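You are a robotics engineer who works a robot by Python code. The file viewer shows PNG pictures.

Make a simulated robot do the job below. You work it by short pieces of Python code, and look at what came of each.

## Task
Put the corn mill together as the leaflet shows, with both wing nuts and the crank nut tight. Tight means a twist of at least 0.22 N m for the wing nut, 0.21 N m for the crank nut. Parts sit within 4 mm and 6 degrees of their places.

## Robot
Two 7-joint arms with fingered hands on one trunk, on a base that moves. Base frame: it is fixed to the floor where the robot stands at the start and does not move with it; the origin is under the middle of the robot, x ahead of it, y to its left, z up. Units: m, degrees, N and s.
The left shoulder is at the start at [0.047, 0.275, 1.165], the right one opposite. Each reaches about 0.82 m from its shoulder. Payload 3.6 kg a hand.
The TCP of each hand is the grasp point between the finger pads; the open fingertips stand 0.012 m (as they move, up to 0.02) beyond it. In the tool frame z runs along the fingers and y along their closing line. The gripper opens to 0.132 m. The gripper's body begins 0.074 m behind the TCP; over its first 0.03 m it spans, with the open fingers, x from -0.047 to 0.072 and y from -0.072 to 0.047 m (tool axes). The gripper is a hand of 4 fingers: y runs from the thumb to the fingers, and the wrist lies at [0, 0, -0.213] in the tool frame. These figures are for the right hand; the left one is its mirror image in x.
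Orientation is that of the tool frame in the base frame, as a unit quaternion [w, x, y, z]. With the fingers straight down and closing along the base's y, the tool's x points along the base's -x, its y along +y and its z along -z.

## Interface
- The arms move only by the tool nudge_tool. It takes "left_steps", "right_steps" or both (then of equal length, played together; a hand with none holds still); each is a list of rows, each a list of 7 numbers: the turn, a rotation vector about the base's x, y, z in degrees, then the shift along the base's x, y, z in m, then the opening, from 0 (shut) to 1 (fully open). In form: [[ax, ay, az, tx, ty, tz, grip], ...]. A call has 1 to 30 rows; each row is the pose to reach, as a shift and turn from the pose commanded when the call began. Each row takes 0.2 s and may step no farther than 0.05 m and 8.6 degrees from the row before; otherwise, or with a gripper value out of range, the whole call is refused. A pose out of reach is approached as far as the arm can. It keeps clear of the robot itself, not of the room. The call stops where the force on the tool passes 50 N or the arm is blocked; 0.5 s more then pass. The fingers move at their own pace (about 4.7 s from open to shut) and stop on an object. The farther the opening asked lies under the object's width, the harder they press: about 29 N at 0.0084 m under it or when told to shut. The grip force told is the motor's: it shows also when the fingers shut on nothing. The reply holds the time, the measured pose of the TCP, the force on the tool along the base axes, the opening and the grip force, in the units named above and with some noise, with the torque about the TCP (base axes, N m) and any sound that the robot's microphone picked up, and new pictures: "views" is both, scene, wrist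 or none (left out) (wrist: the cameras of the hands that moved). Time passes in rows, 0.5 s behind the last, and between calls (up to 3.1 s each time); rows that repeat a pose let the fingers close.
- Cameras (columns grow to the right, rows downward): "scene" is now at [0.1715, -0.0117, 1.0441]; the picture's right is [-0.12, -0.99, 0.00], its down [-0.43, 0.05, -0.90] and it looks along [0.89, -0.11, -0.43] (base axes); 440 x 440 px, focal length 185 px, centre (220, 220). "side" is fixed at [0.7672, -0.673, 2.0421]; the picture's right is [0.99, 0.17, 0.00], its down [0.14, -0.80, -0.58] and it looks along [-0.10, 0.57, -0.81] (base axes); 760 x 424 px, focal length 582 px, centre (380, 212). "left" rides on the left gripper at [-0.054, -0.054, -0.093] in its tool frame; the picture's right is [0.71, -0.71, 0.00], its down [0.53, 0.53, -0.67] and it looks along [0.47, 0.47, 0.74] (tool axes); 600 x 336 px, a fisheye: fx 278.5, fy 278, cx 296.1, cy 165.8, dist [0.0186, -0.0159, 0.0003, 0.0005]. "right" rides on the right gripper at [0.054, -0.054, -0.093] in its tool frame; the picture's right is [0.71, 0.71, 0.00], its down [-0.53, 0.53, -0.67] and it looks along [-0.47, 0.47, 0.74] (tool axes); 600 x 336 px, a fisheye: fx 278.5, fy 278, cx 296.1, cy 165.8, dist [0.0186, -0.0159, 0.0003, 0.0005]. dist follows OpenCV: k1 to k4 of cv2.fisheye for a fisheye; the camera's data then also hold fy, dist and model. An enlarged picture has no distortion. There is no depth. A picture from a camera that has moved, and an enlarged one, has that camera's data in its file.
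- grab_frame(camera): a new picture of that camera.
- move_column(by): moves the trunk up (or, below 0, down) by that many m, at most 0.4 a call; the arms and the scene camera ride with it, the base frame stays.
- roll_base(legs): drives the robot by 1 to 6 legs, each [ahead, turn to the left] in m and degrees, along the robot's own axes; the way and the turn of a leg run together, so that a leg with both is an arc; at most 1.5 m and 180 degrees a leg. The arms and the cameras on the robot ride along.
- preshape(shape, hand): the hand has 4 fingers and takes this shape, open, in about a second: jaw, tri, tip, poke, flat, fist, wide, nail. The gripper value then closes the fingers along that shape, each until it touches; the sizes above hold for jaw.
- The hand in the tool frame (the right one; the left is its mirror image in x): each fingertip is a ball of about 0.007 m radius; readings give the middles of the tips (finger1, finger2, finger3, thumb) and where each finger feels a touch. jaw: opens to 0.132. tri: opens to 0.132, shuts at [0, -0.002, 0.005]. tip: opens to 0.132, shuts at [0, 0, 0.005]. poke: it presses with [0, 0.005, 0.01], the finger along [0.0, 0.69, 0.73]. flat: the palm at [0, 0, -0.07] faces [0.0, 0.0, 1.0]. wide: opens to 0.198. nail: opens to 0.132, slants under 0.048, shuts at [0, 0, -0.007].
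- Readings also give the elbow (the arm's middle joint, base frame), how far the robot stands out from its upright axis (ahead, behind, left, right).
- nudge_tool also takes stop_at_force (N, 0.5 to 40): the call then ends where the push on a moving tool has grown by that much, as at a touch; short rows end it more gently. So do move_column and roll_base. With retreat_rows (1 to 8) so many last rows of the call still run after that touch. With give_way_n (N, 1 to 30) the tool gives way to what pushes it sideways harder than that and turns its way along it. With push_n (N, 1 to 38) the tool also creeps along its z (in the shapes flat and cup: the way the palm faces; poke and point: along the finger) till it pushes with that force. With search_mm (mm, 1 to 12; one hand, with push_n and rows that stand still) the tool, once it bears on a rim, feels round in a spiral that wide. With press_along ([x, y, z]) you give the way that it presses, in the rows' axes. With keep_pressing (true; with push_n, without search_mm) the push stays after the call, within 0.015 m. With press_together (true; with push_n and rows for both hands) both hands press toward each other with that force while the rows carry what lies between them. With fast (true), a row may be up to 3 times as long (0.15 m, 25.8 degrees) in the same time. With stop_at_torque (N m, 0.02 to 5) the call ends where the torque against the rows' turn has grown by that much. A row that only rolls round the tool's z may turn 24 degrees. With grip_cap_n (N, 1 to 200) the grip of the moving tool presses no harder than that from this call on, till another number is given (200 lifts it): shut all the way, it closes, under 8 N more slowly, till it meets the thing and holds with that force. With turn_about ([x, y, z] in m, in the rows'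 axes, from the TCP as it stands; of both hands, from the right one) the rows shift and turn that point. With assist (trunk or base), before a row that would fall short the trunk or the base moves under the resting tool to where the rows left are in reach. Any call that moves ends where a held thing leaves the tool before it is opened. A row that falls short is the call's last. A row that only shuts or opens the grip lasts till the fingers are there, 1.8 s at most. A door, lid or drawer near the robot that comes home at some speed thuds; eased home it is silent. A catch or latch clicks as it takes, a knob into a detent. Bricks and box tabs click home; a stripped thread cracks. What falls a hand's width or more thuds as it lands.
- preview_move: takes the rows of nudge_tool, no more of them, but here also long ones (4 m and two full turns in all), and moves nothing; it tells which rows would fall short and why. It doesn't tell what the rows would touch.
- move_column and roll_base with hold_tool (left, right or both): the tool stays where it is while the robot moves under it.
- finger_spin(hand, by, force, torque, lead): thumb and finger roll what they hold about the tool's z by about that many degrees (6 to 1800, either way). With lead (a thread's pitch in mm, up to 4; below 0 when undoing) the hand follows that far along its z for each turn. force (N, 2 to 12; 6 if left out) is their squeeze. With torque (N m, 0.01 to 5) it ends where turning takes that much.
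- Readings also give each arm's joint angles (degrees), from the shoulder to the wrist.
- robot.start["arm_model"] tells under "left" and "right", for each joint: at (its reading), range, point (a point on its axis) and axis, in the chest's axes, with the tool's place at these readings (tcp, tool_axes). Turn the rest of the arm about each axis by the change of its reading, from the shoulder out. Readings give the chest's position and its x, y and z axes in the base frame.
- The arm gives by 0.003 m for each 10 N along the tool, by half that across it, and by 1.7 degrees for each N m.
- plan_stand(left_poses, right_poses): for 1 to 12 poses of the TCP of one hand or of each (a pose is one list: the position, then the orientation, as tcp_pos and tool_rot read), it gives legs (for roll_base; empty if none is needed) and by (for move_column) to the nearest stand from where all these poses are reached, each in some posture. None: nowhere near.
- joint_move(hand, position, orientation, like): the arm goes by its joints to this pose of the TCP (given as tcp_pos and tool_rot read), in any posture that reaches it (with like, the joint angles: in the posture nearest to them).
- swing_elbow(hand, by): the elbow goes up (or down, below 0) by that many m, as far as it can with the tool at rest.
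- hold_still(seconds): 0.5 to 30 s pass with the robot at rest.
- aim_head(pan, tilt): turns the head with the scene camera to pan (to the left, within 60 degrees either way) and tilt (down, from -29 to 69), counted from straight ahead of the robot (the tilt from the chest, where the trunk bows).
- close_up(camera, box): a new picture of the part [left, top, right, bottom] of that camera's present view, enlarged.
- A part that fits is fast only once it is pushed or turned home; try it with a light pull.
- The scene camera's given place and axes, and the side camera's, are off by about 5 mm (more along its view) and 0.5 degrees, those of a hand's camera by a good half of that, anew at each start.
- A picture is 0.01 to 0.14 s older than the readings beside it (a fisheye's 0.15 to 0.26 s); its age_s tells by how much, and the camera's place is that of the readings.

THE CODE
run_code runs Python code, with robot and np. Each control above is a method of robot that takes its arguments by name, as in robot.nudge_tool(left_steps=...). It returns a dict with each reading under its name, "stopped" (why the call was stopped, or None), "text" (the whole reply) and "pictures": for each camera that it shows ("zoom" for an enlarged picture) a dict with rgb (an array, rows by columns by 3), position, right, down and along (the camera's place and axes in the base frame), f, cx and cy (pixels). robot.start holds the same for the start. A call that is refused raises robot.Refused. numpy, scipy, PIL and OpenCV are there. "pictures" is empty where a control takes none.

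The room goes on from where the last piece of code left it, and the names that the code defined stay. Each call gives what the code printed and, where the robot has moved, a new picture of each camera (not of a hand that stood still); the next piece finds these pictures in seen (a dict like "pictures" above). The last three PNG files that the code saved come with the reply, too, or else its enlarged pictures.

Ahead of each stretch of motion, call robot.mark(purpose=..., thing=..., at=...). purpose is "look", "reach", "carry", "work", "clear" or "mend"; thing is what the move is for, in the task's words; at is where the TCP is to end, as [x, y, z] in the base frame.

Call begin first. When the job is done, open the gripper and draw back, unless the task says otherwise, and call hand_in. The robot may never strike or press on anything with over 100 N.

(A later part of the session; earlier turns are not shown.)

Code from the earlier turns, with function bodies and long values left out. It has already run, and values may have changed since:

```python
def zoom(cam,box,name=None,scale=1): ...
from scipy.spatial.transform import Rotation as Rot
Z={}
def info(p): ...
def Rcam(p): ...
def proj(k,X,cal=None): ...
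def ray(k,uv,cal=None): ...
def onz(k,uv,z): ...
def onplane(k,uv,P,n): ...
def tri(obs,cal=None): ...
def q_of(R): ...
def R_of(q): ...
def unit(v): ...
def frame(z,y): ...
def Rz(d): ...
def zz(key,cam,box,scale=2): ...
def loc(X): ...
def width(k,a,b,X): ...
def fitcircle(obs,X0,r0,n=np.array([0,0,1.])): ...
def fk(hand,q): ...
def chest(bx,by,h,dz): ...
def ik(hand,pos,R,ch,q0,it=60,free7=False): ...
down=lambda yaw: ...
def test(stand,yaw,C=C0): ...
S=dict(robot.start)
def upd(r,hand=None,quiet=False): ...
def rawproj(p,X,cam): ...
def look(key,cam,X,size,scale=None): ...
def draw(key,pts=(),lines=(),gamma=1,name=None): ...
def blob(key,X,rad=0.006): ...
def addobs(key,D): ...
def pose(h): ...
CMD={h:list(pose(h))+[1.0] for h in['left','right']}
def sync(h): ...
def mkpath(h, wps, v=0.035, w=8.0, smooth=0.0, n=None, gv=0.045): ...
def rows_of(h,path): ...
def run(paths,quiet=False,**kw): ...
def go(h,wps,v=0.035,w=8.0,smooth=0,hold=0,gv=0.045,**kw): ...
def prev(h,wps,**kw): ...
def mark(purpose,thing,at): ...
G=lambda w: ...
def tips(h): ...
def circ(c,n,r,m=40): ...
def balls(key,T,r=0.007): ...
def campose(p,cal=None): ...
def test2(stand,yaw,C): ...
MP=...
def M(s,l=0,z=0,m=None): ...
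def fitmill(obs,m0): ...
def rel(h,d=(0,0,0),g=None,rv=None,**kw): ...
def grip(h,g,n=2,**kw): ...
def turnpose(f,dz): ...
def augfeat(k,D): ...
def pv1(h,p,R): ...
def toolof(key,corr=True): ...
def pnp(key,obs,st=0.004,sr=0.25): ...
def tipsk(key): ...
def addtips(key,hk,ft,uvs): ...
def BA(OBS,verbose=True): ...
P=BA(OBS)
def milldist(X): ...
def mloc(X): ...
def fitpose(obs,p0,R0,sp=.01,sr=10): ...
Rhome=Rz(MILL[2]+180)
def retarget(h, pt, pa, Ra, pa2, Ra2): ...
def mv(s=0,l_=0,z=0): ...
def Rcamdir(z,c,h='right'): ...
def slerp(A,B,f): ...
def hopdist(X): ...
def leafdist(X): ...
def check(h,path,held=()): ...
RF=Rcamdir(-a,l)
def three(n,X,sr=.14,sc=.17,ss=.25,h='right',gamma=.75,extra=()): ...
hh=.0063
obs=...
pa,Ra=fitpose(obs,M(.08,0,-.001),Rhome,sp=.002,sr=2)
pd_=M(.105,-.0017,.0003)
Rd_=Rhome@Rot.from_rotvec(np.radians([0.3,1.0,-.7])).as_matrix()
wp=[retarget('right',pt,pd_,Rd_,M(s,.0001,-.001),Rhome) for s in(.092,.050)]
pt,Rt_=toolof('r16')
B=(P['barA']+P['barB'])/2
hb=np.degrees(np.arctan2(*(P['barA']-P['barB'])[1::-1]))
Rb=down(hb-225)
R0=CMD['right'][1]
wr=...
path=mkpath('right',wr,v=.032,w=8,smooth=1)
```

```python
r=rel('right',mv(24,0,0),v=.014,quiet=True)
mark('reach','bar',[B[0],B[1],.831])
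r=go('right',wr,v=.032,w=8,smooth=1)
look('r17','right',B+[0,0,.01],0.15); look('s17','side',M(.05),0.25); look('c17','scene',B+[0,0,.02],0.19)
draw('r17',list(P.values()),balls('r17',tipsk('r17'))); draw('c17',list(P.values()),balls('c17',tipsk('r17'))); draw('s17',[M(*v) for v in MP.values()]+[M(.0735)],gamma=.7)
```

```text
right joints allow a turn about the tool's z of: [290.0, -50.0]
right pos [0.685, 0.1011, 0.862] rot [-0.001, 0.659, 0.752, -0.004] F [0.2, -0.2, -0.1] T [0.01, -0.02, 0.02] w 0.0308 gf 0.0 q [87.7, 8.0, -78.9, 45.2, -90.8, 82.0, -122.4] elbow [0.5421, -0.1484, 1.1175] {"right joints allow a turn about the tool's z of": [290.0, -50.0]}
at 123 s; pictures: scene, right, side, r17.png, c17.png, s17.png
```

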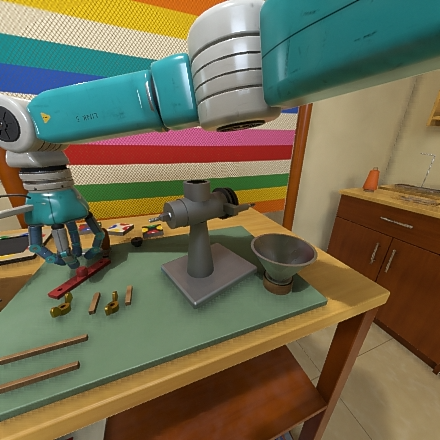

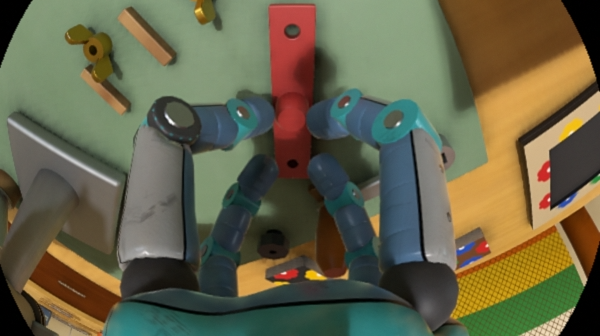

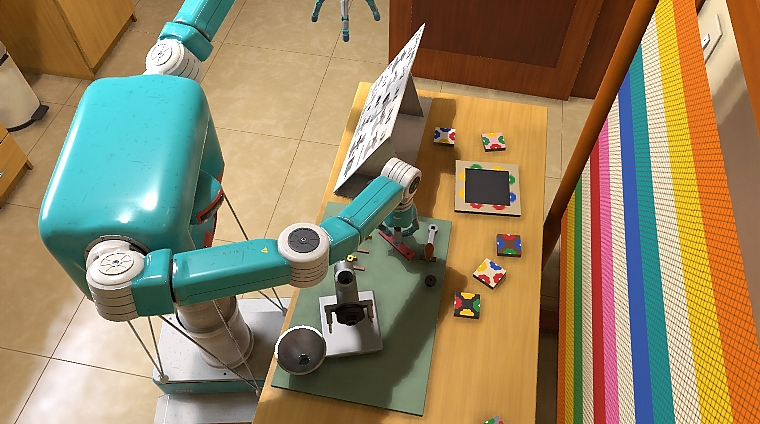

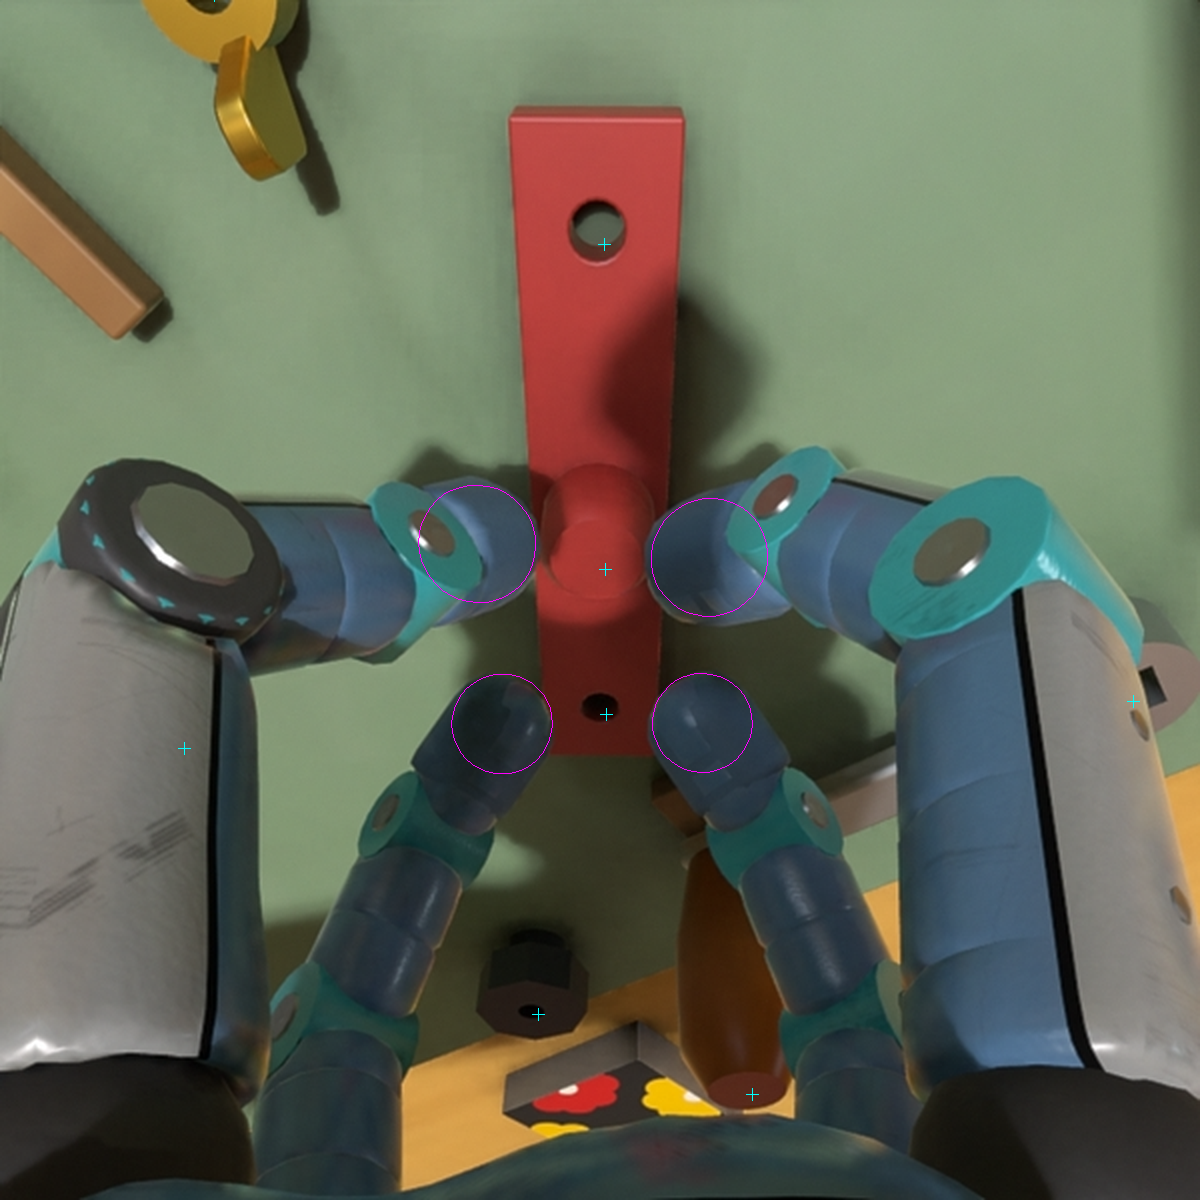

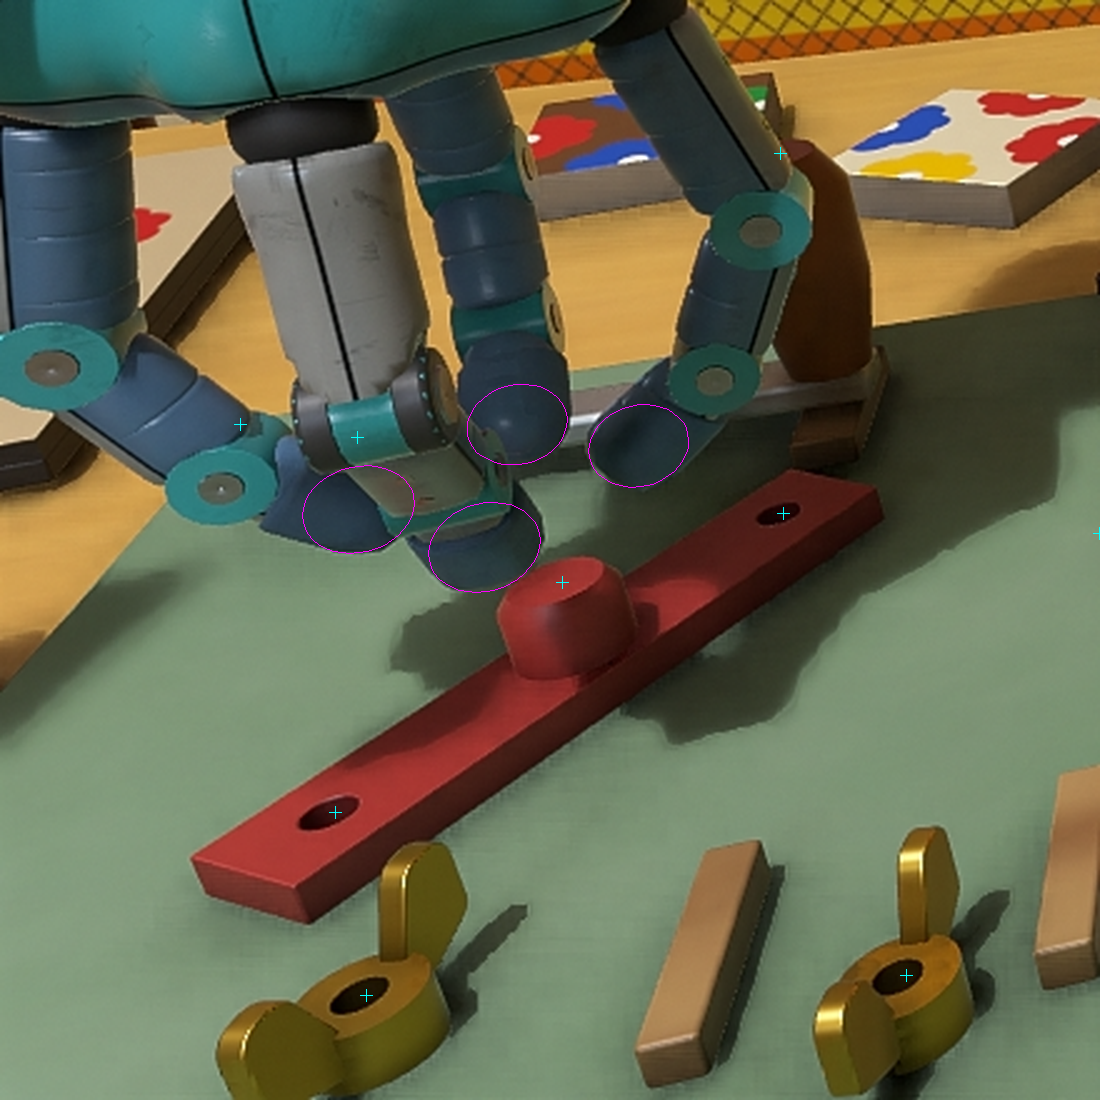

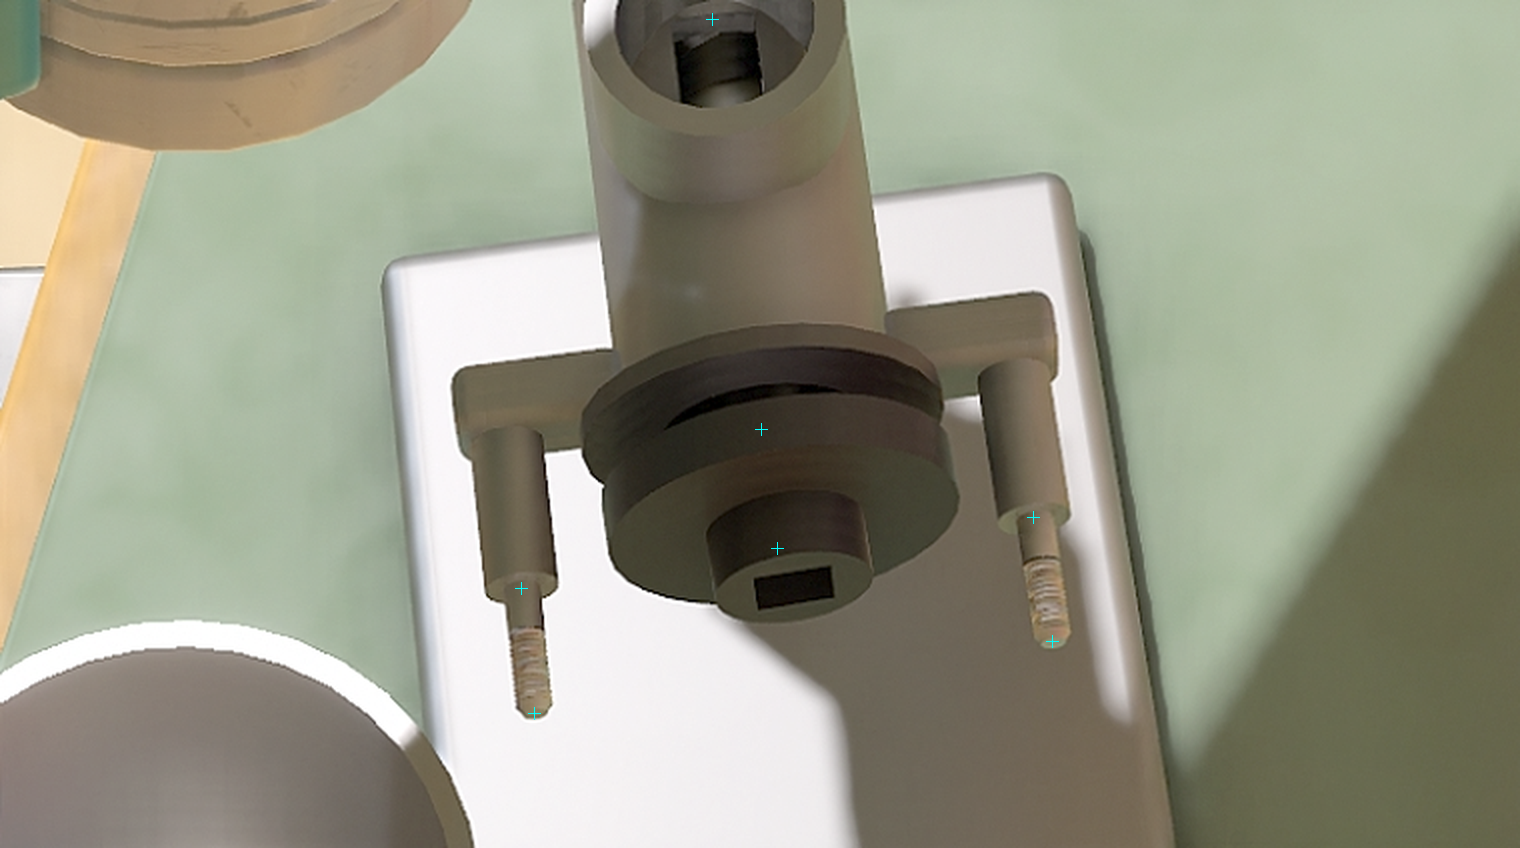

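```python
look('s18','side',M(.05),0.25); draw('s18',[M(*v) for v in MP.values()]+[M(.0735)],gamma=.6)
look('c18','scene',M(.0),0.22); draw('c18',[M(-.083)])
print(S['t'],np.abs(Z['s18']['rgb'].astype(int)-Z['s17']['rgb']).mean())
```

```text
122.7 0.8674890350877194
at 123 s; pictures: s18.png, c18.png
```

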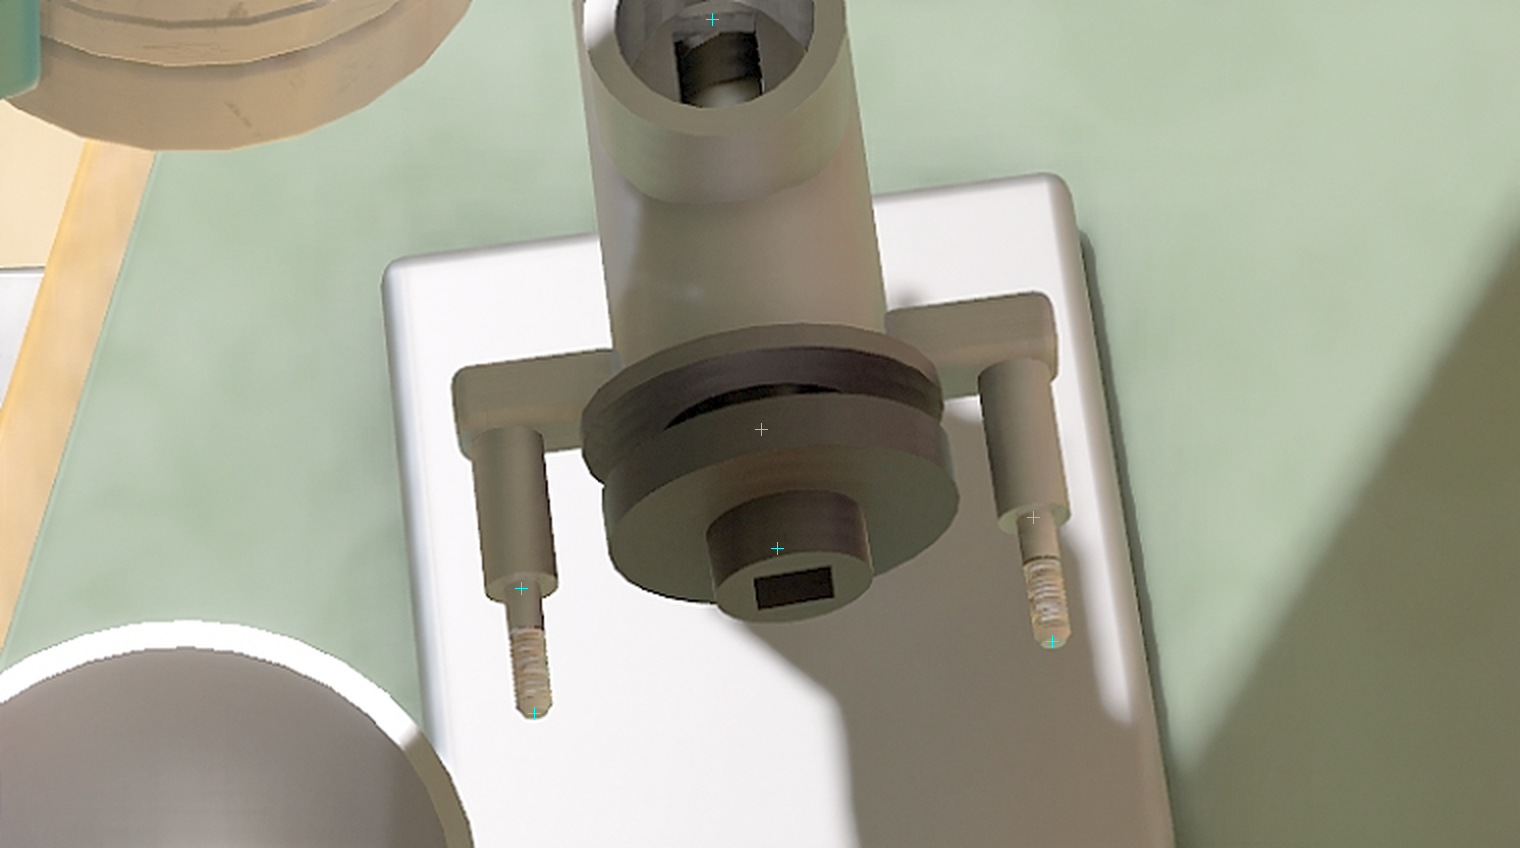

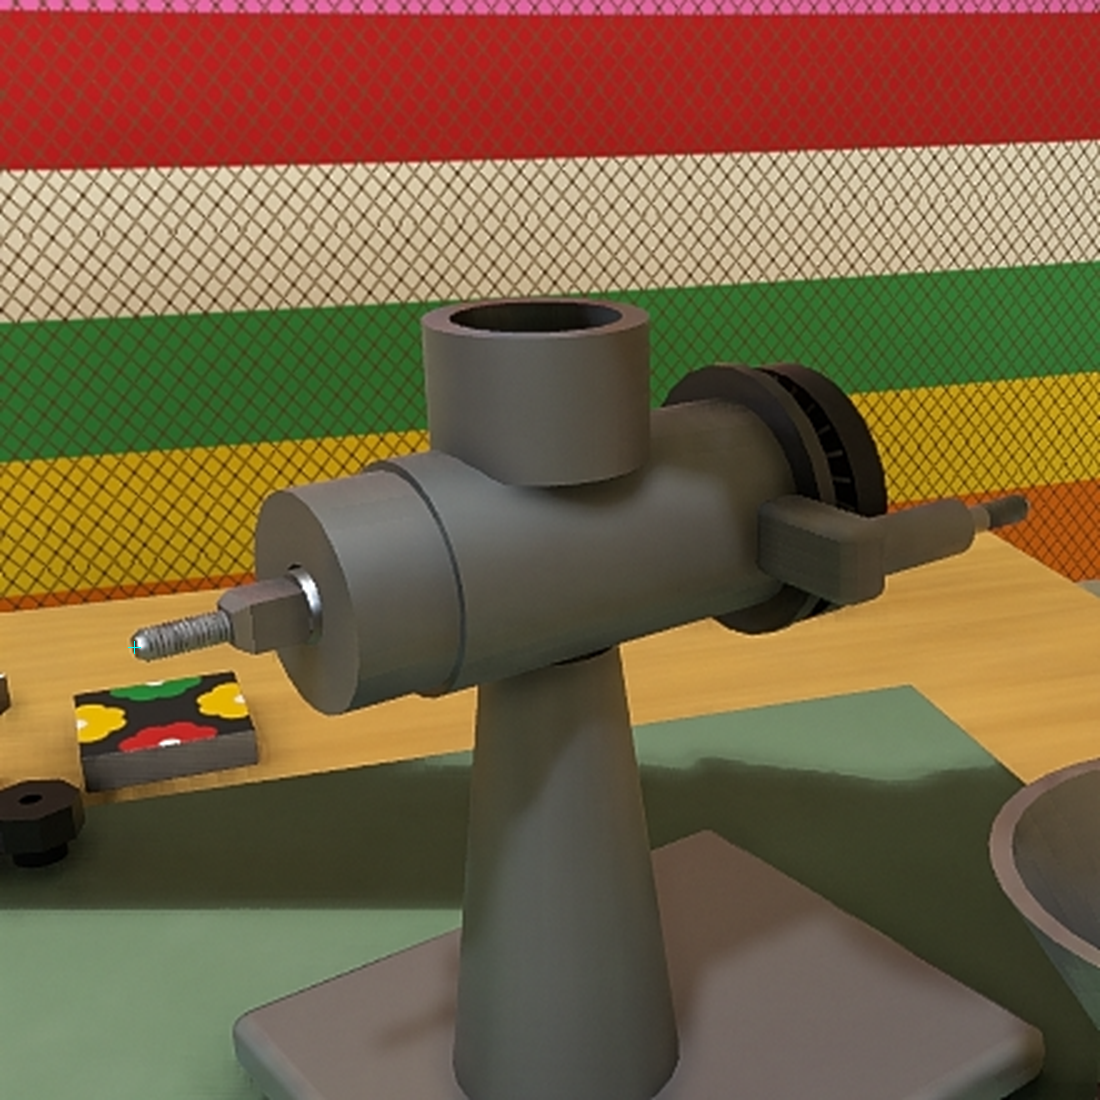

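```python
pnp('r17',[(P['barA'],(597,232)),(P['barB'],(600,707)),(P['cnut'],(531,1011)),(P['handle'],(747,1090))],st=.003,sr=.15)
pt,Rt_=toolof('r17'); print(pt-CMD['right'][0]); CMD['right'][0]=pt
r=go('right',[([B[0],B[1],.846],None,G(.03)),([B[0],B[1],.8312],None,G(.028))],v=.006,stop_at_force=2.5)
CMD['right'][0]=np.array([B[0],B[1],.8312]); CMD['right'][1]=Rb
look('r18','right',B+[0,0,.01],0.13); look('c18','scene',B+[0,0,.02],0.19)
```

```text
pnp r17 [ 1.9 -0.2  0.1] [ 0.03 -0.    0.1 ] res [-0.2 -0.1 -0.   0.2  0.4 -0.1 -0.2  0.1]
[-0.0011  0.0024 -0.0001]
right joints allow a turn about the tool's z of: [290.0, -40.0]
right pos [0.6854, 0.0971, 0.8321] rot [-0.001, 0.66, 0.751, -0.004] F [0.3, -0.2, 0.7] T [-0.02, -0.01, -0.02] w 0.0256 gf 0.1 q [85.3, 6.7, -80.1, 43.4, -91.9, 79.5, -123.4] elbow [0.5395, -0.1444, 1.1025] {'right_touch': [None, [-0.0033, 0.0196, 0.0127], None, None], "right joints allow a turn about the tool's z of": [290.0, -40.0]}
at 124 s; pictures: scene, right, side, r18.png, c18.png
```

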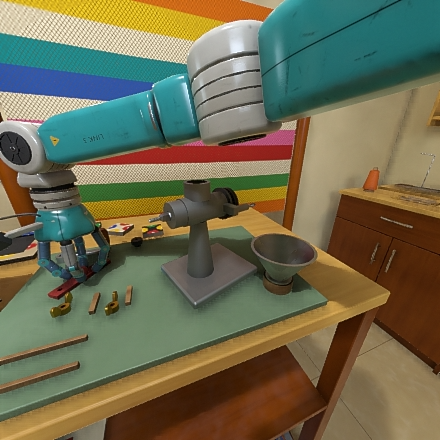

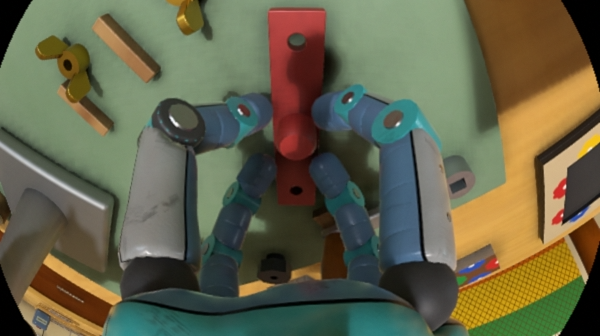

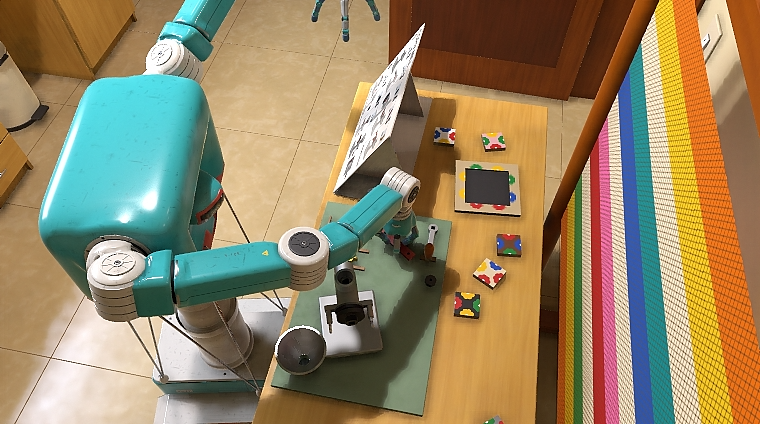

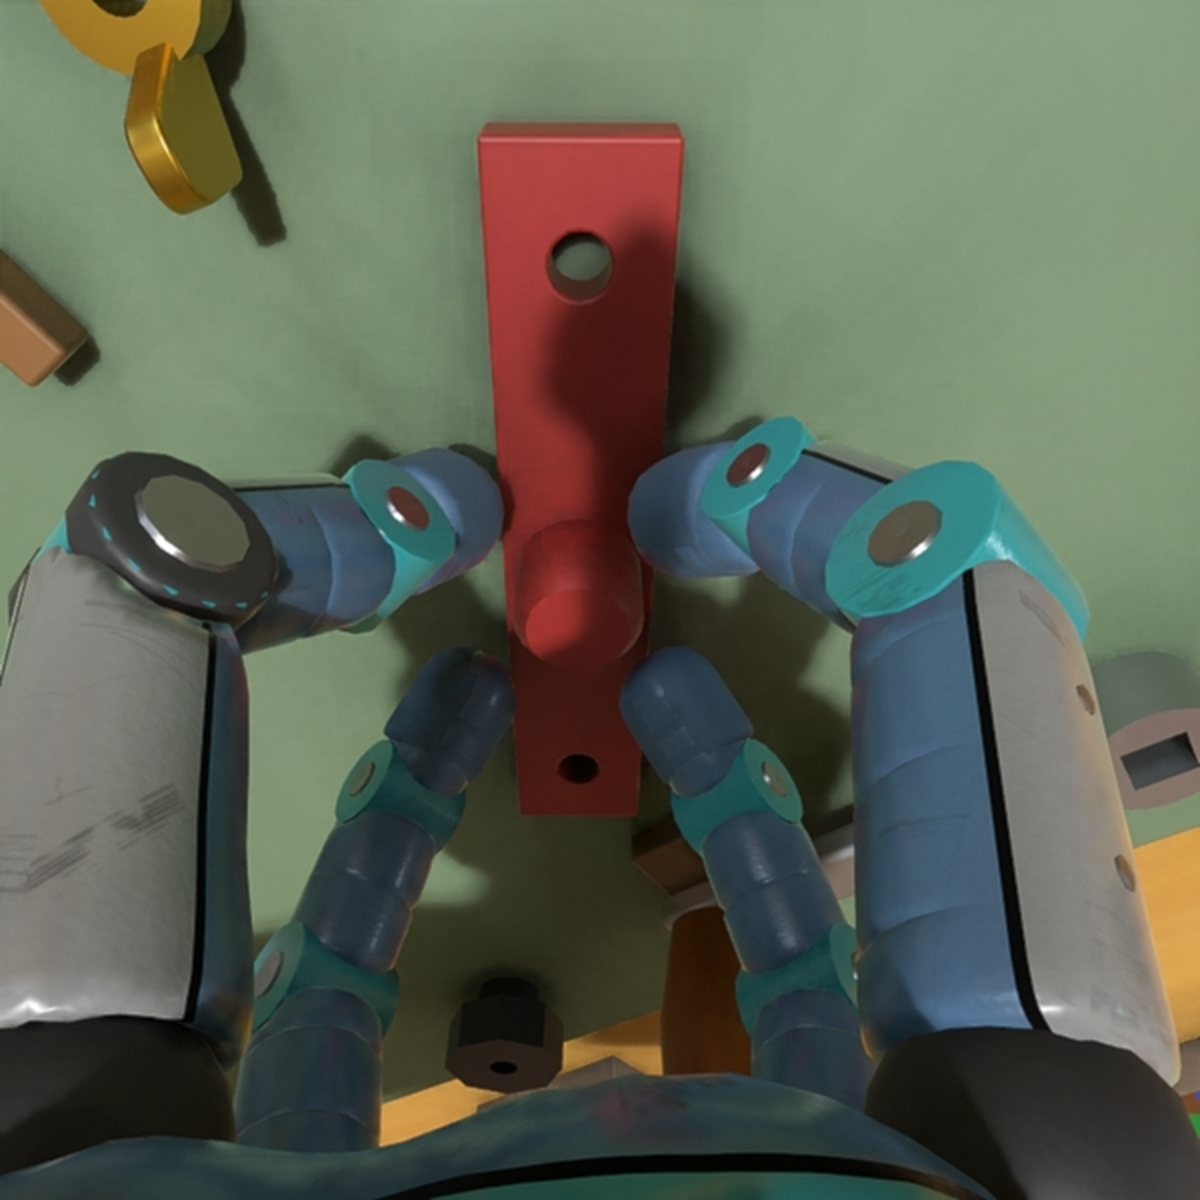

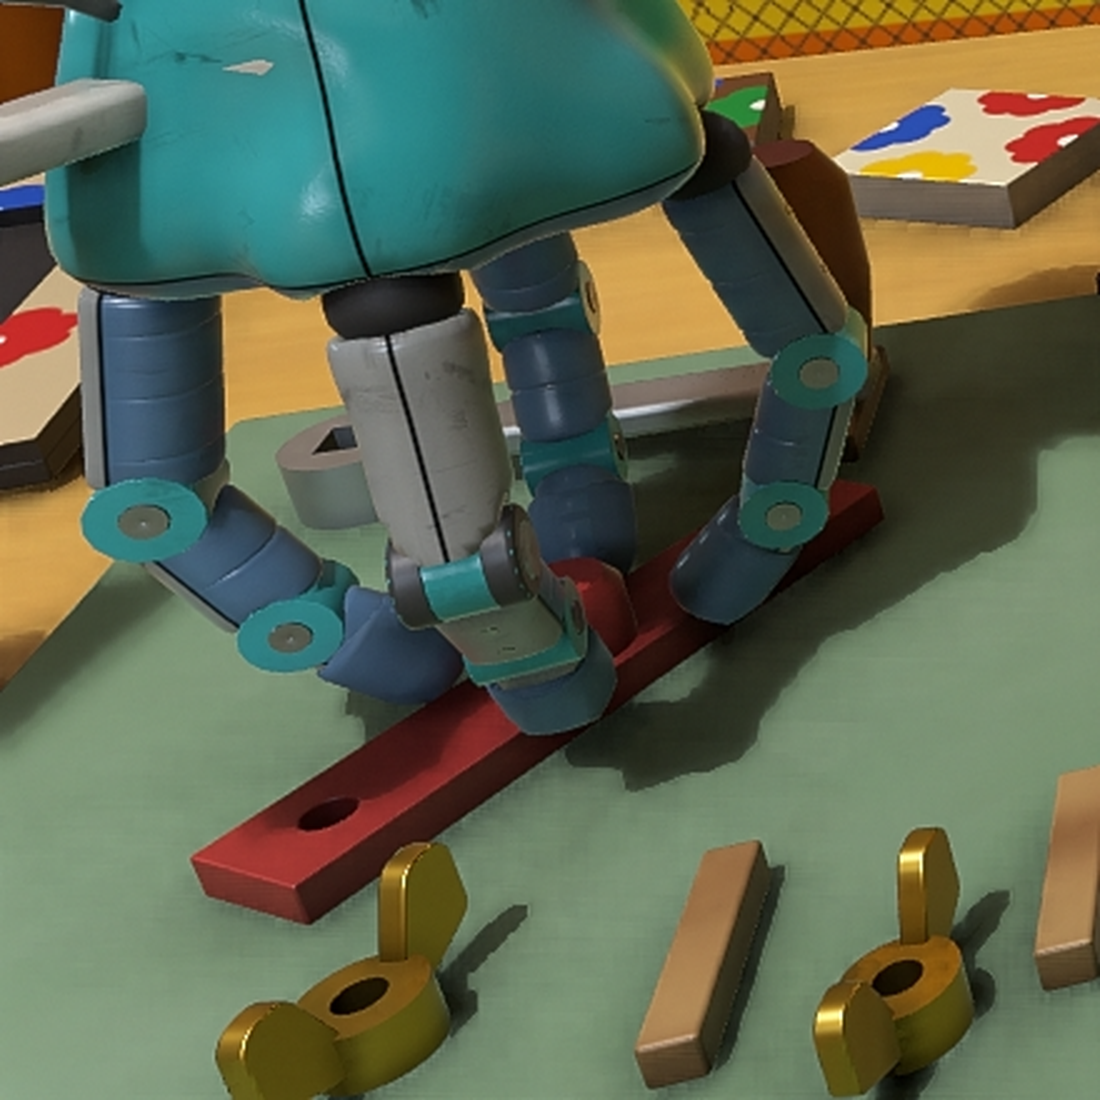

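```python
r=rel('right',np.array(Z['r18']['right'])*.0012+[0,0,.0007],quiet=True)
grip('right',0,2)
look('r18','right',B+[0,0,.01],0.13); look('c18','scene',B+[0,0,.02],0.19)
```

```text
right joints allow a turn about the tool's z of: [290.0, -40.0]
right pos [0.6866, 0.0993, 0.8329] rot [-0.001, 0.66, 0.751, -0.003] F [-1.0, -0.5, -0.7] T [0.02, -0.06, 0.01] w 0.0116 gf 29.0 q [85.4, 6.2, -80.1, 42.4, -91.8, 79.5, -123.8] elbow [0.5347, -0.1421, 1.1033] {'right_mean force': [-0.04, 0.18, 0.33], 'right_touch': [[0.0075, 0.0011, 0.0054], [0.0002, 0.0098, 0.0062], [-0.0093, 0.0013, 0.0052], [-0.0014, -0.0077, 0.0051]], "right joints allow a turn about the tool's z of": [290.0, -40.0]}
tips [[0.0113, 0.0001, 0.0052], [0.0001, 0.0123, 0.005], [-0.0138, 0.0004, 0.0051], [-0.0004, -0.0112, 0.0041]]
at 126 s; pictures: scene, right, side, r18.png, c18.png
```

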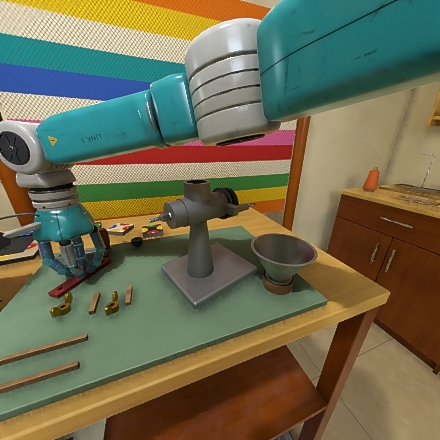

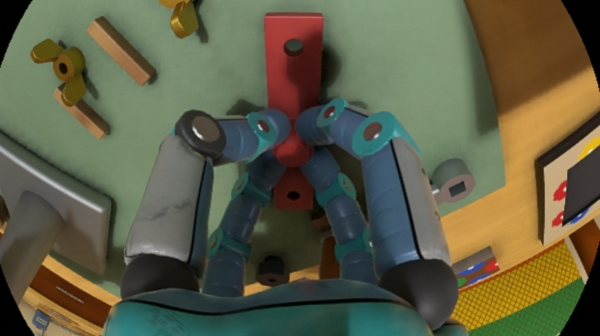

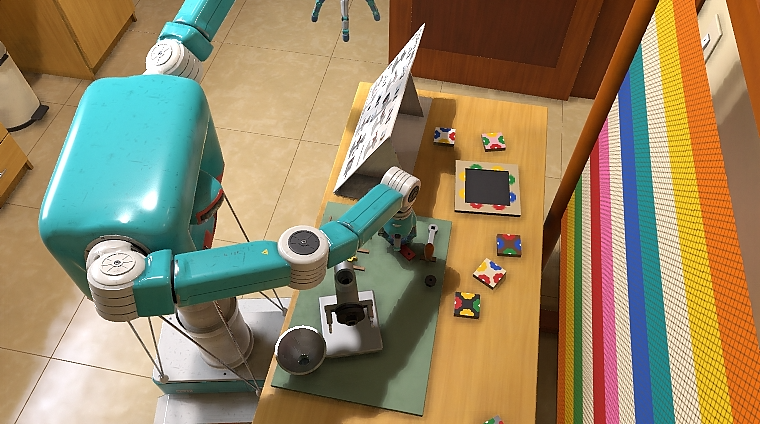

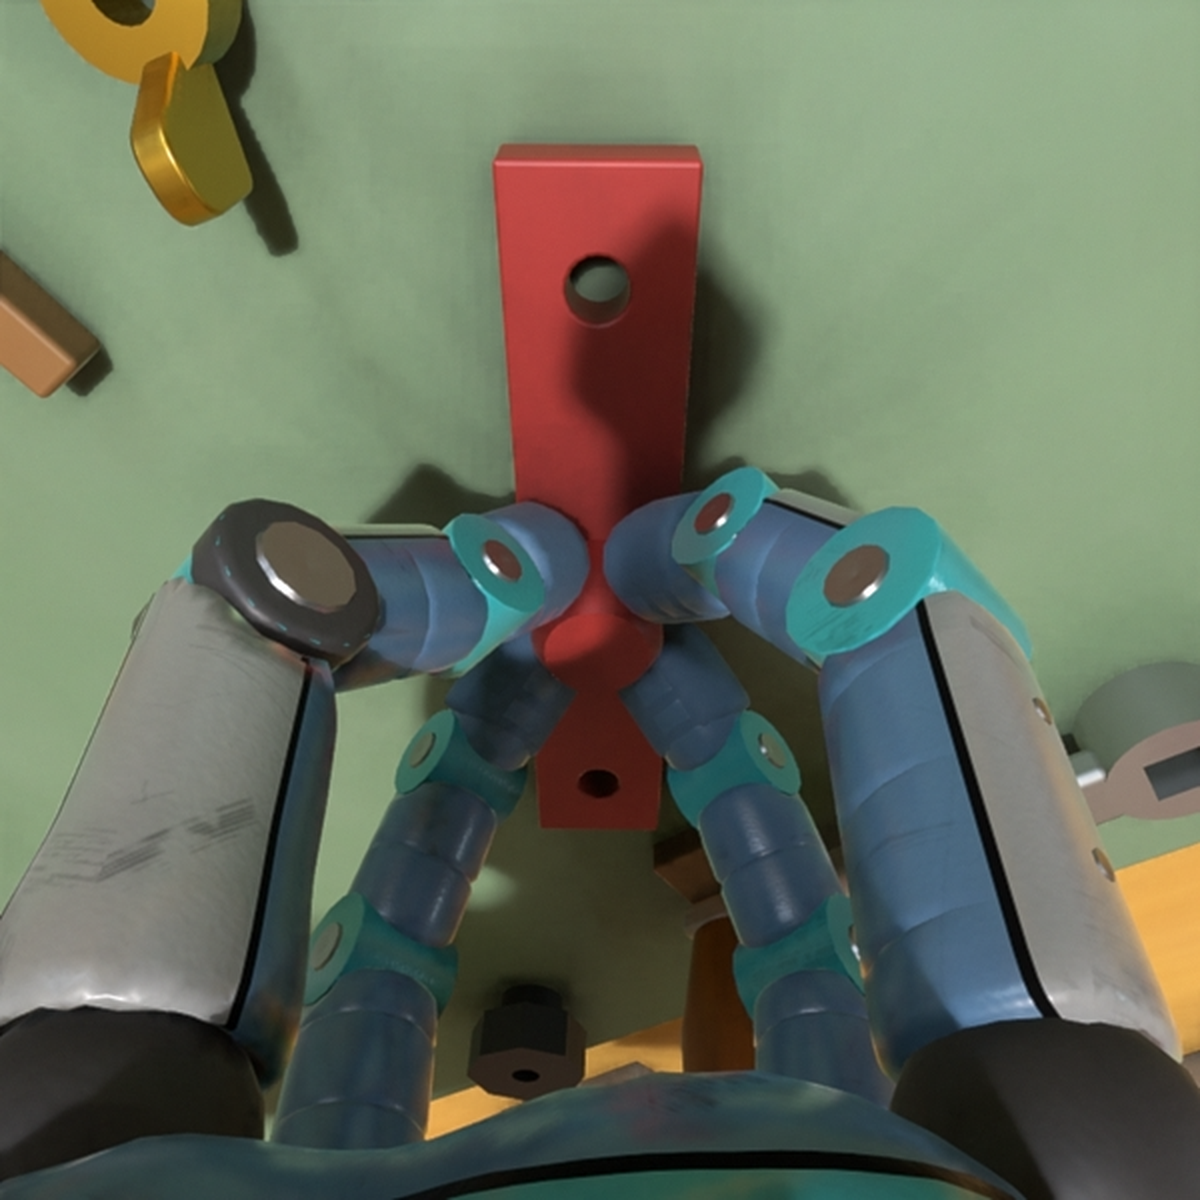

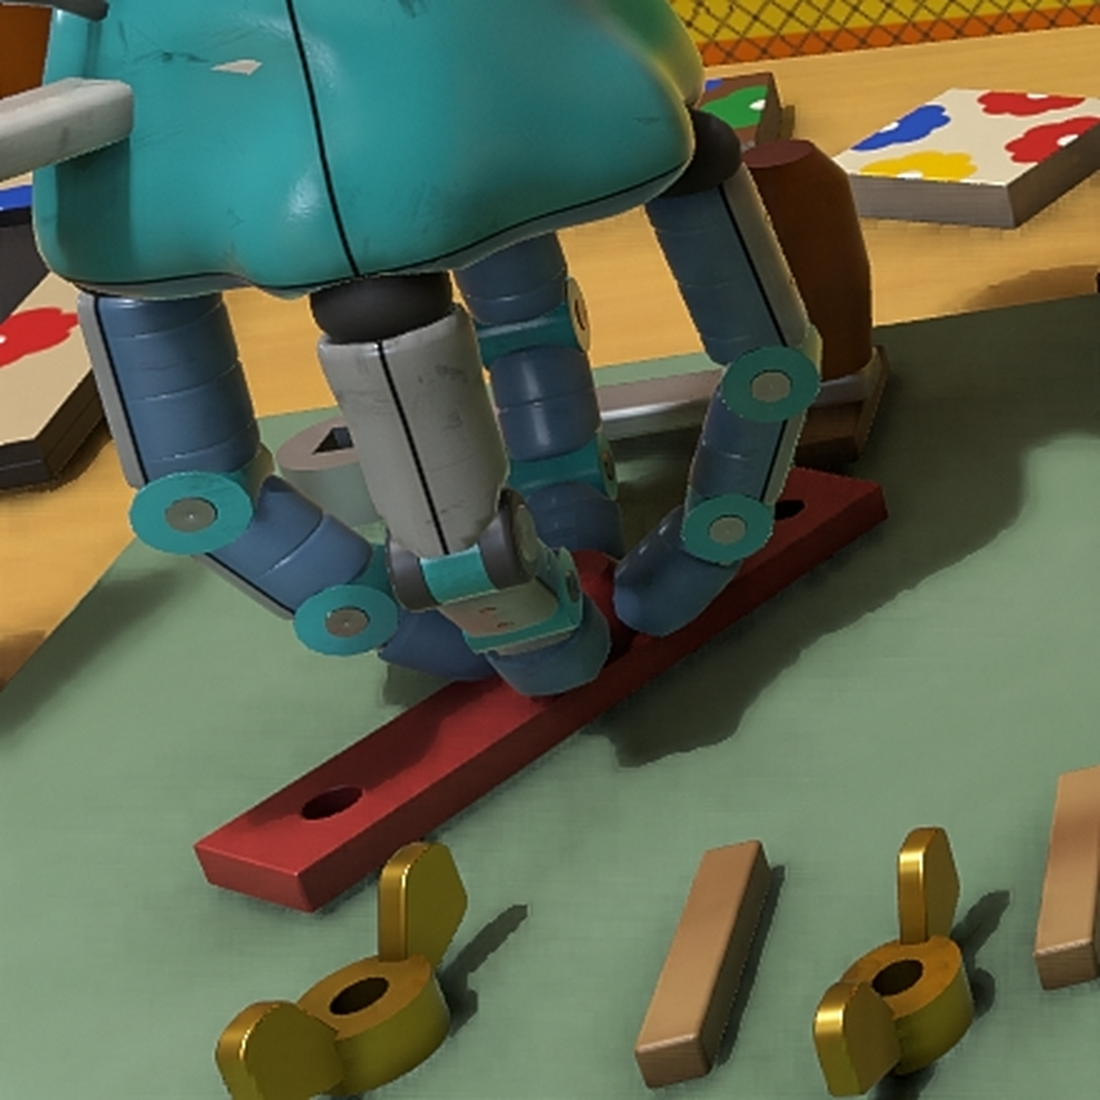

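```python
CMD['right'][0]=np.array([B[0],B[1],.8315]); R0=CMD['right'][1]
wr=[([B[0],B[1]-.003,.89],None,None),([.69,.04,.97],slerp(R0,RF,.1),None),([.70,-.14,1.05],slerp(R0,RF,.5),None),(M(.145,.008,.06),slerp(R0,RF,.88),None),(M(.126,0,.02),RF,None)]
e_=unit([1,-1,0]); barpts=[(e_*t+[0,0,.018],.013) for t in np.linspace(-.047,.047,7)]
path=mkpath('right',wr,v=.03,w=7,smooth=2); check('right',path,barpts); prev('right',wr)
mark('carry','bar',M(.097))
r=run({'right':path})
three('19',M(.09),sr=.16,sc=.19)
```

```text
24 rows {('held', 'mill'): (0.004, 23), ('held', 'mat'): (0.02, 0), ('hand', 'mill'): (0.033, 23)} q end [ 40.  69. -52.  74.  -8.  86. -63.] J7 [-122.  -63.]
every row is in reach
right fingertips at the last pose, as now bent (base frame): [[0.651, -0.226, 0.964], [0.635, -0.231, 0.962], [0.635, -0.231, 0.981], [0.651, -0.226, 0.979]]
right joints allow a turn about the tool's z of: [260.0, -140.0]
right pos [0.6448, -0.232, 0.9716] rot [-0.604, 0.687, -0.165, -0.369] F [0.4, -0.1, -2.2] T [-0.01, -0.04, 0.02] w 0.0117 gf 29.0 q [39.6, 68.9, -51.4, 74.4, -8.4, 85.6, -62.4] elbow [0.4492, -0.5128, 1.063] {'right_touch': [[0.0076, 0.0006, 0.0052], [-0.0003, 0.0101, 0.0048], [-0.0103, 0.001, 0.0048], [-0.0004, -0.0081, 0.0045]], "right joints allow a turn about the tool's z of": [260.0, -140.0]}
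at 132 s; pictures: scene, right, side, r19.png, c19.png, s19.png
```

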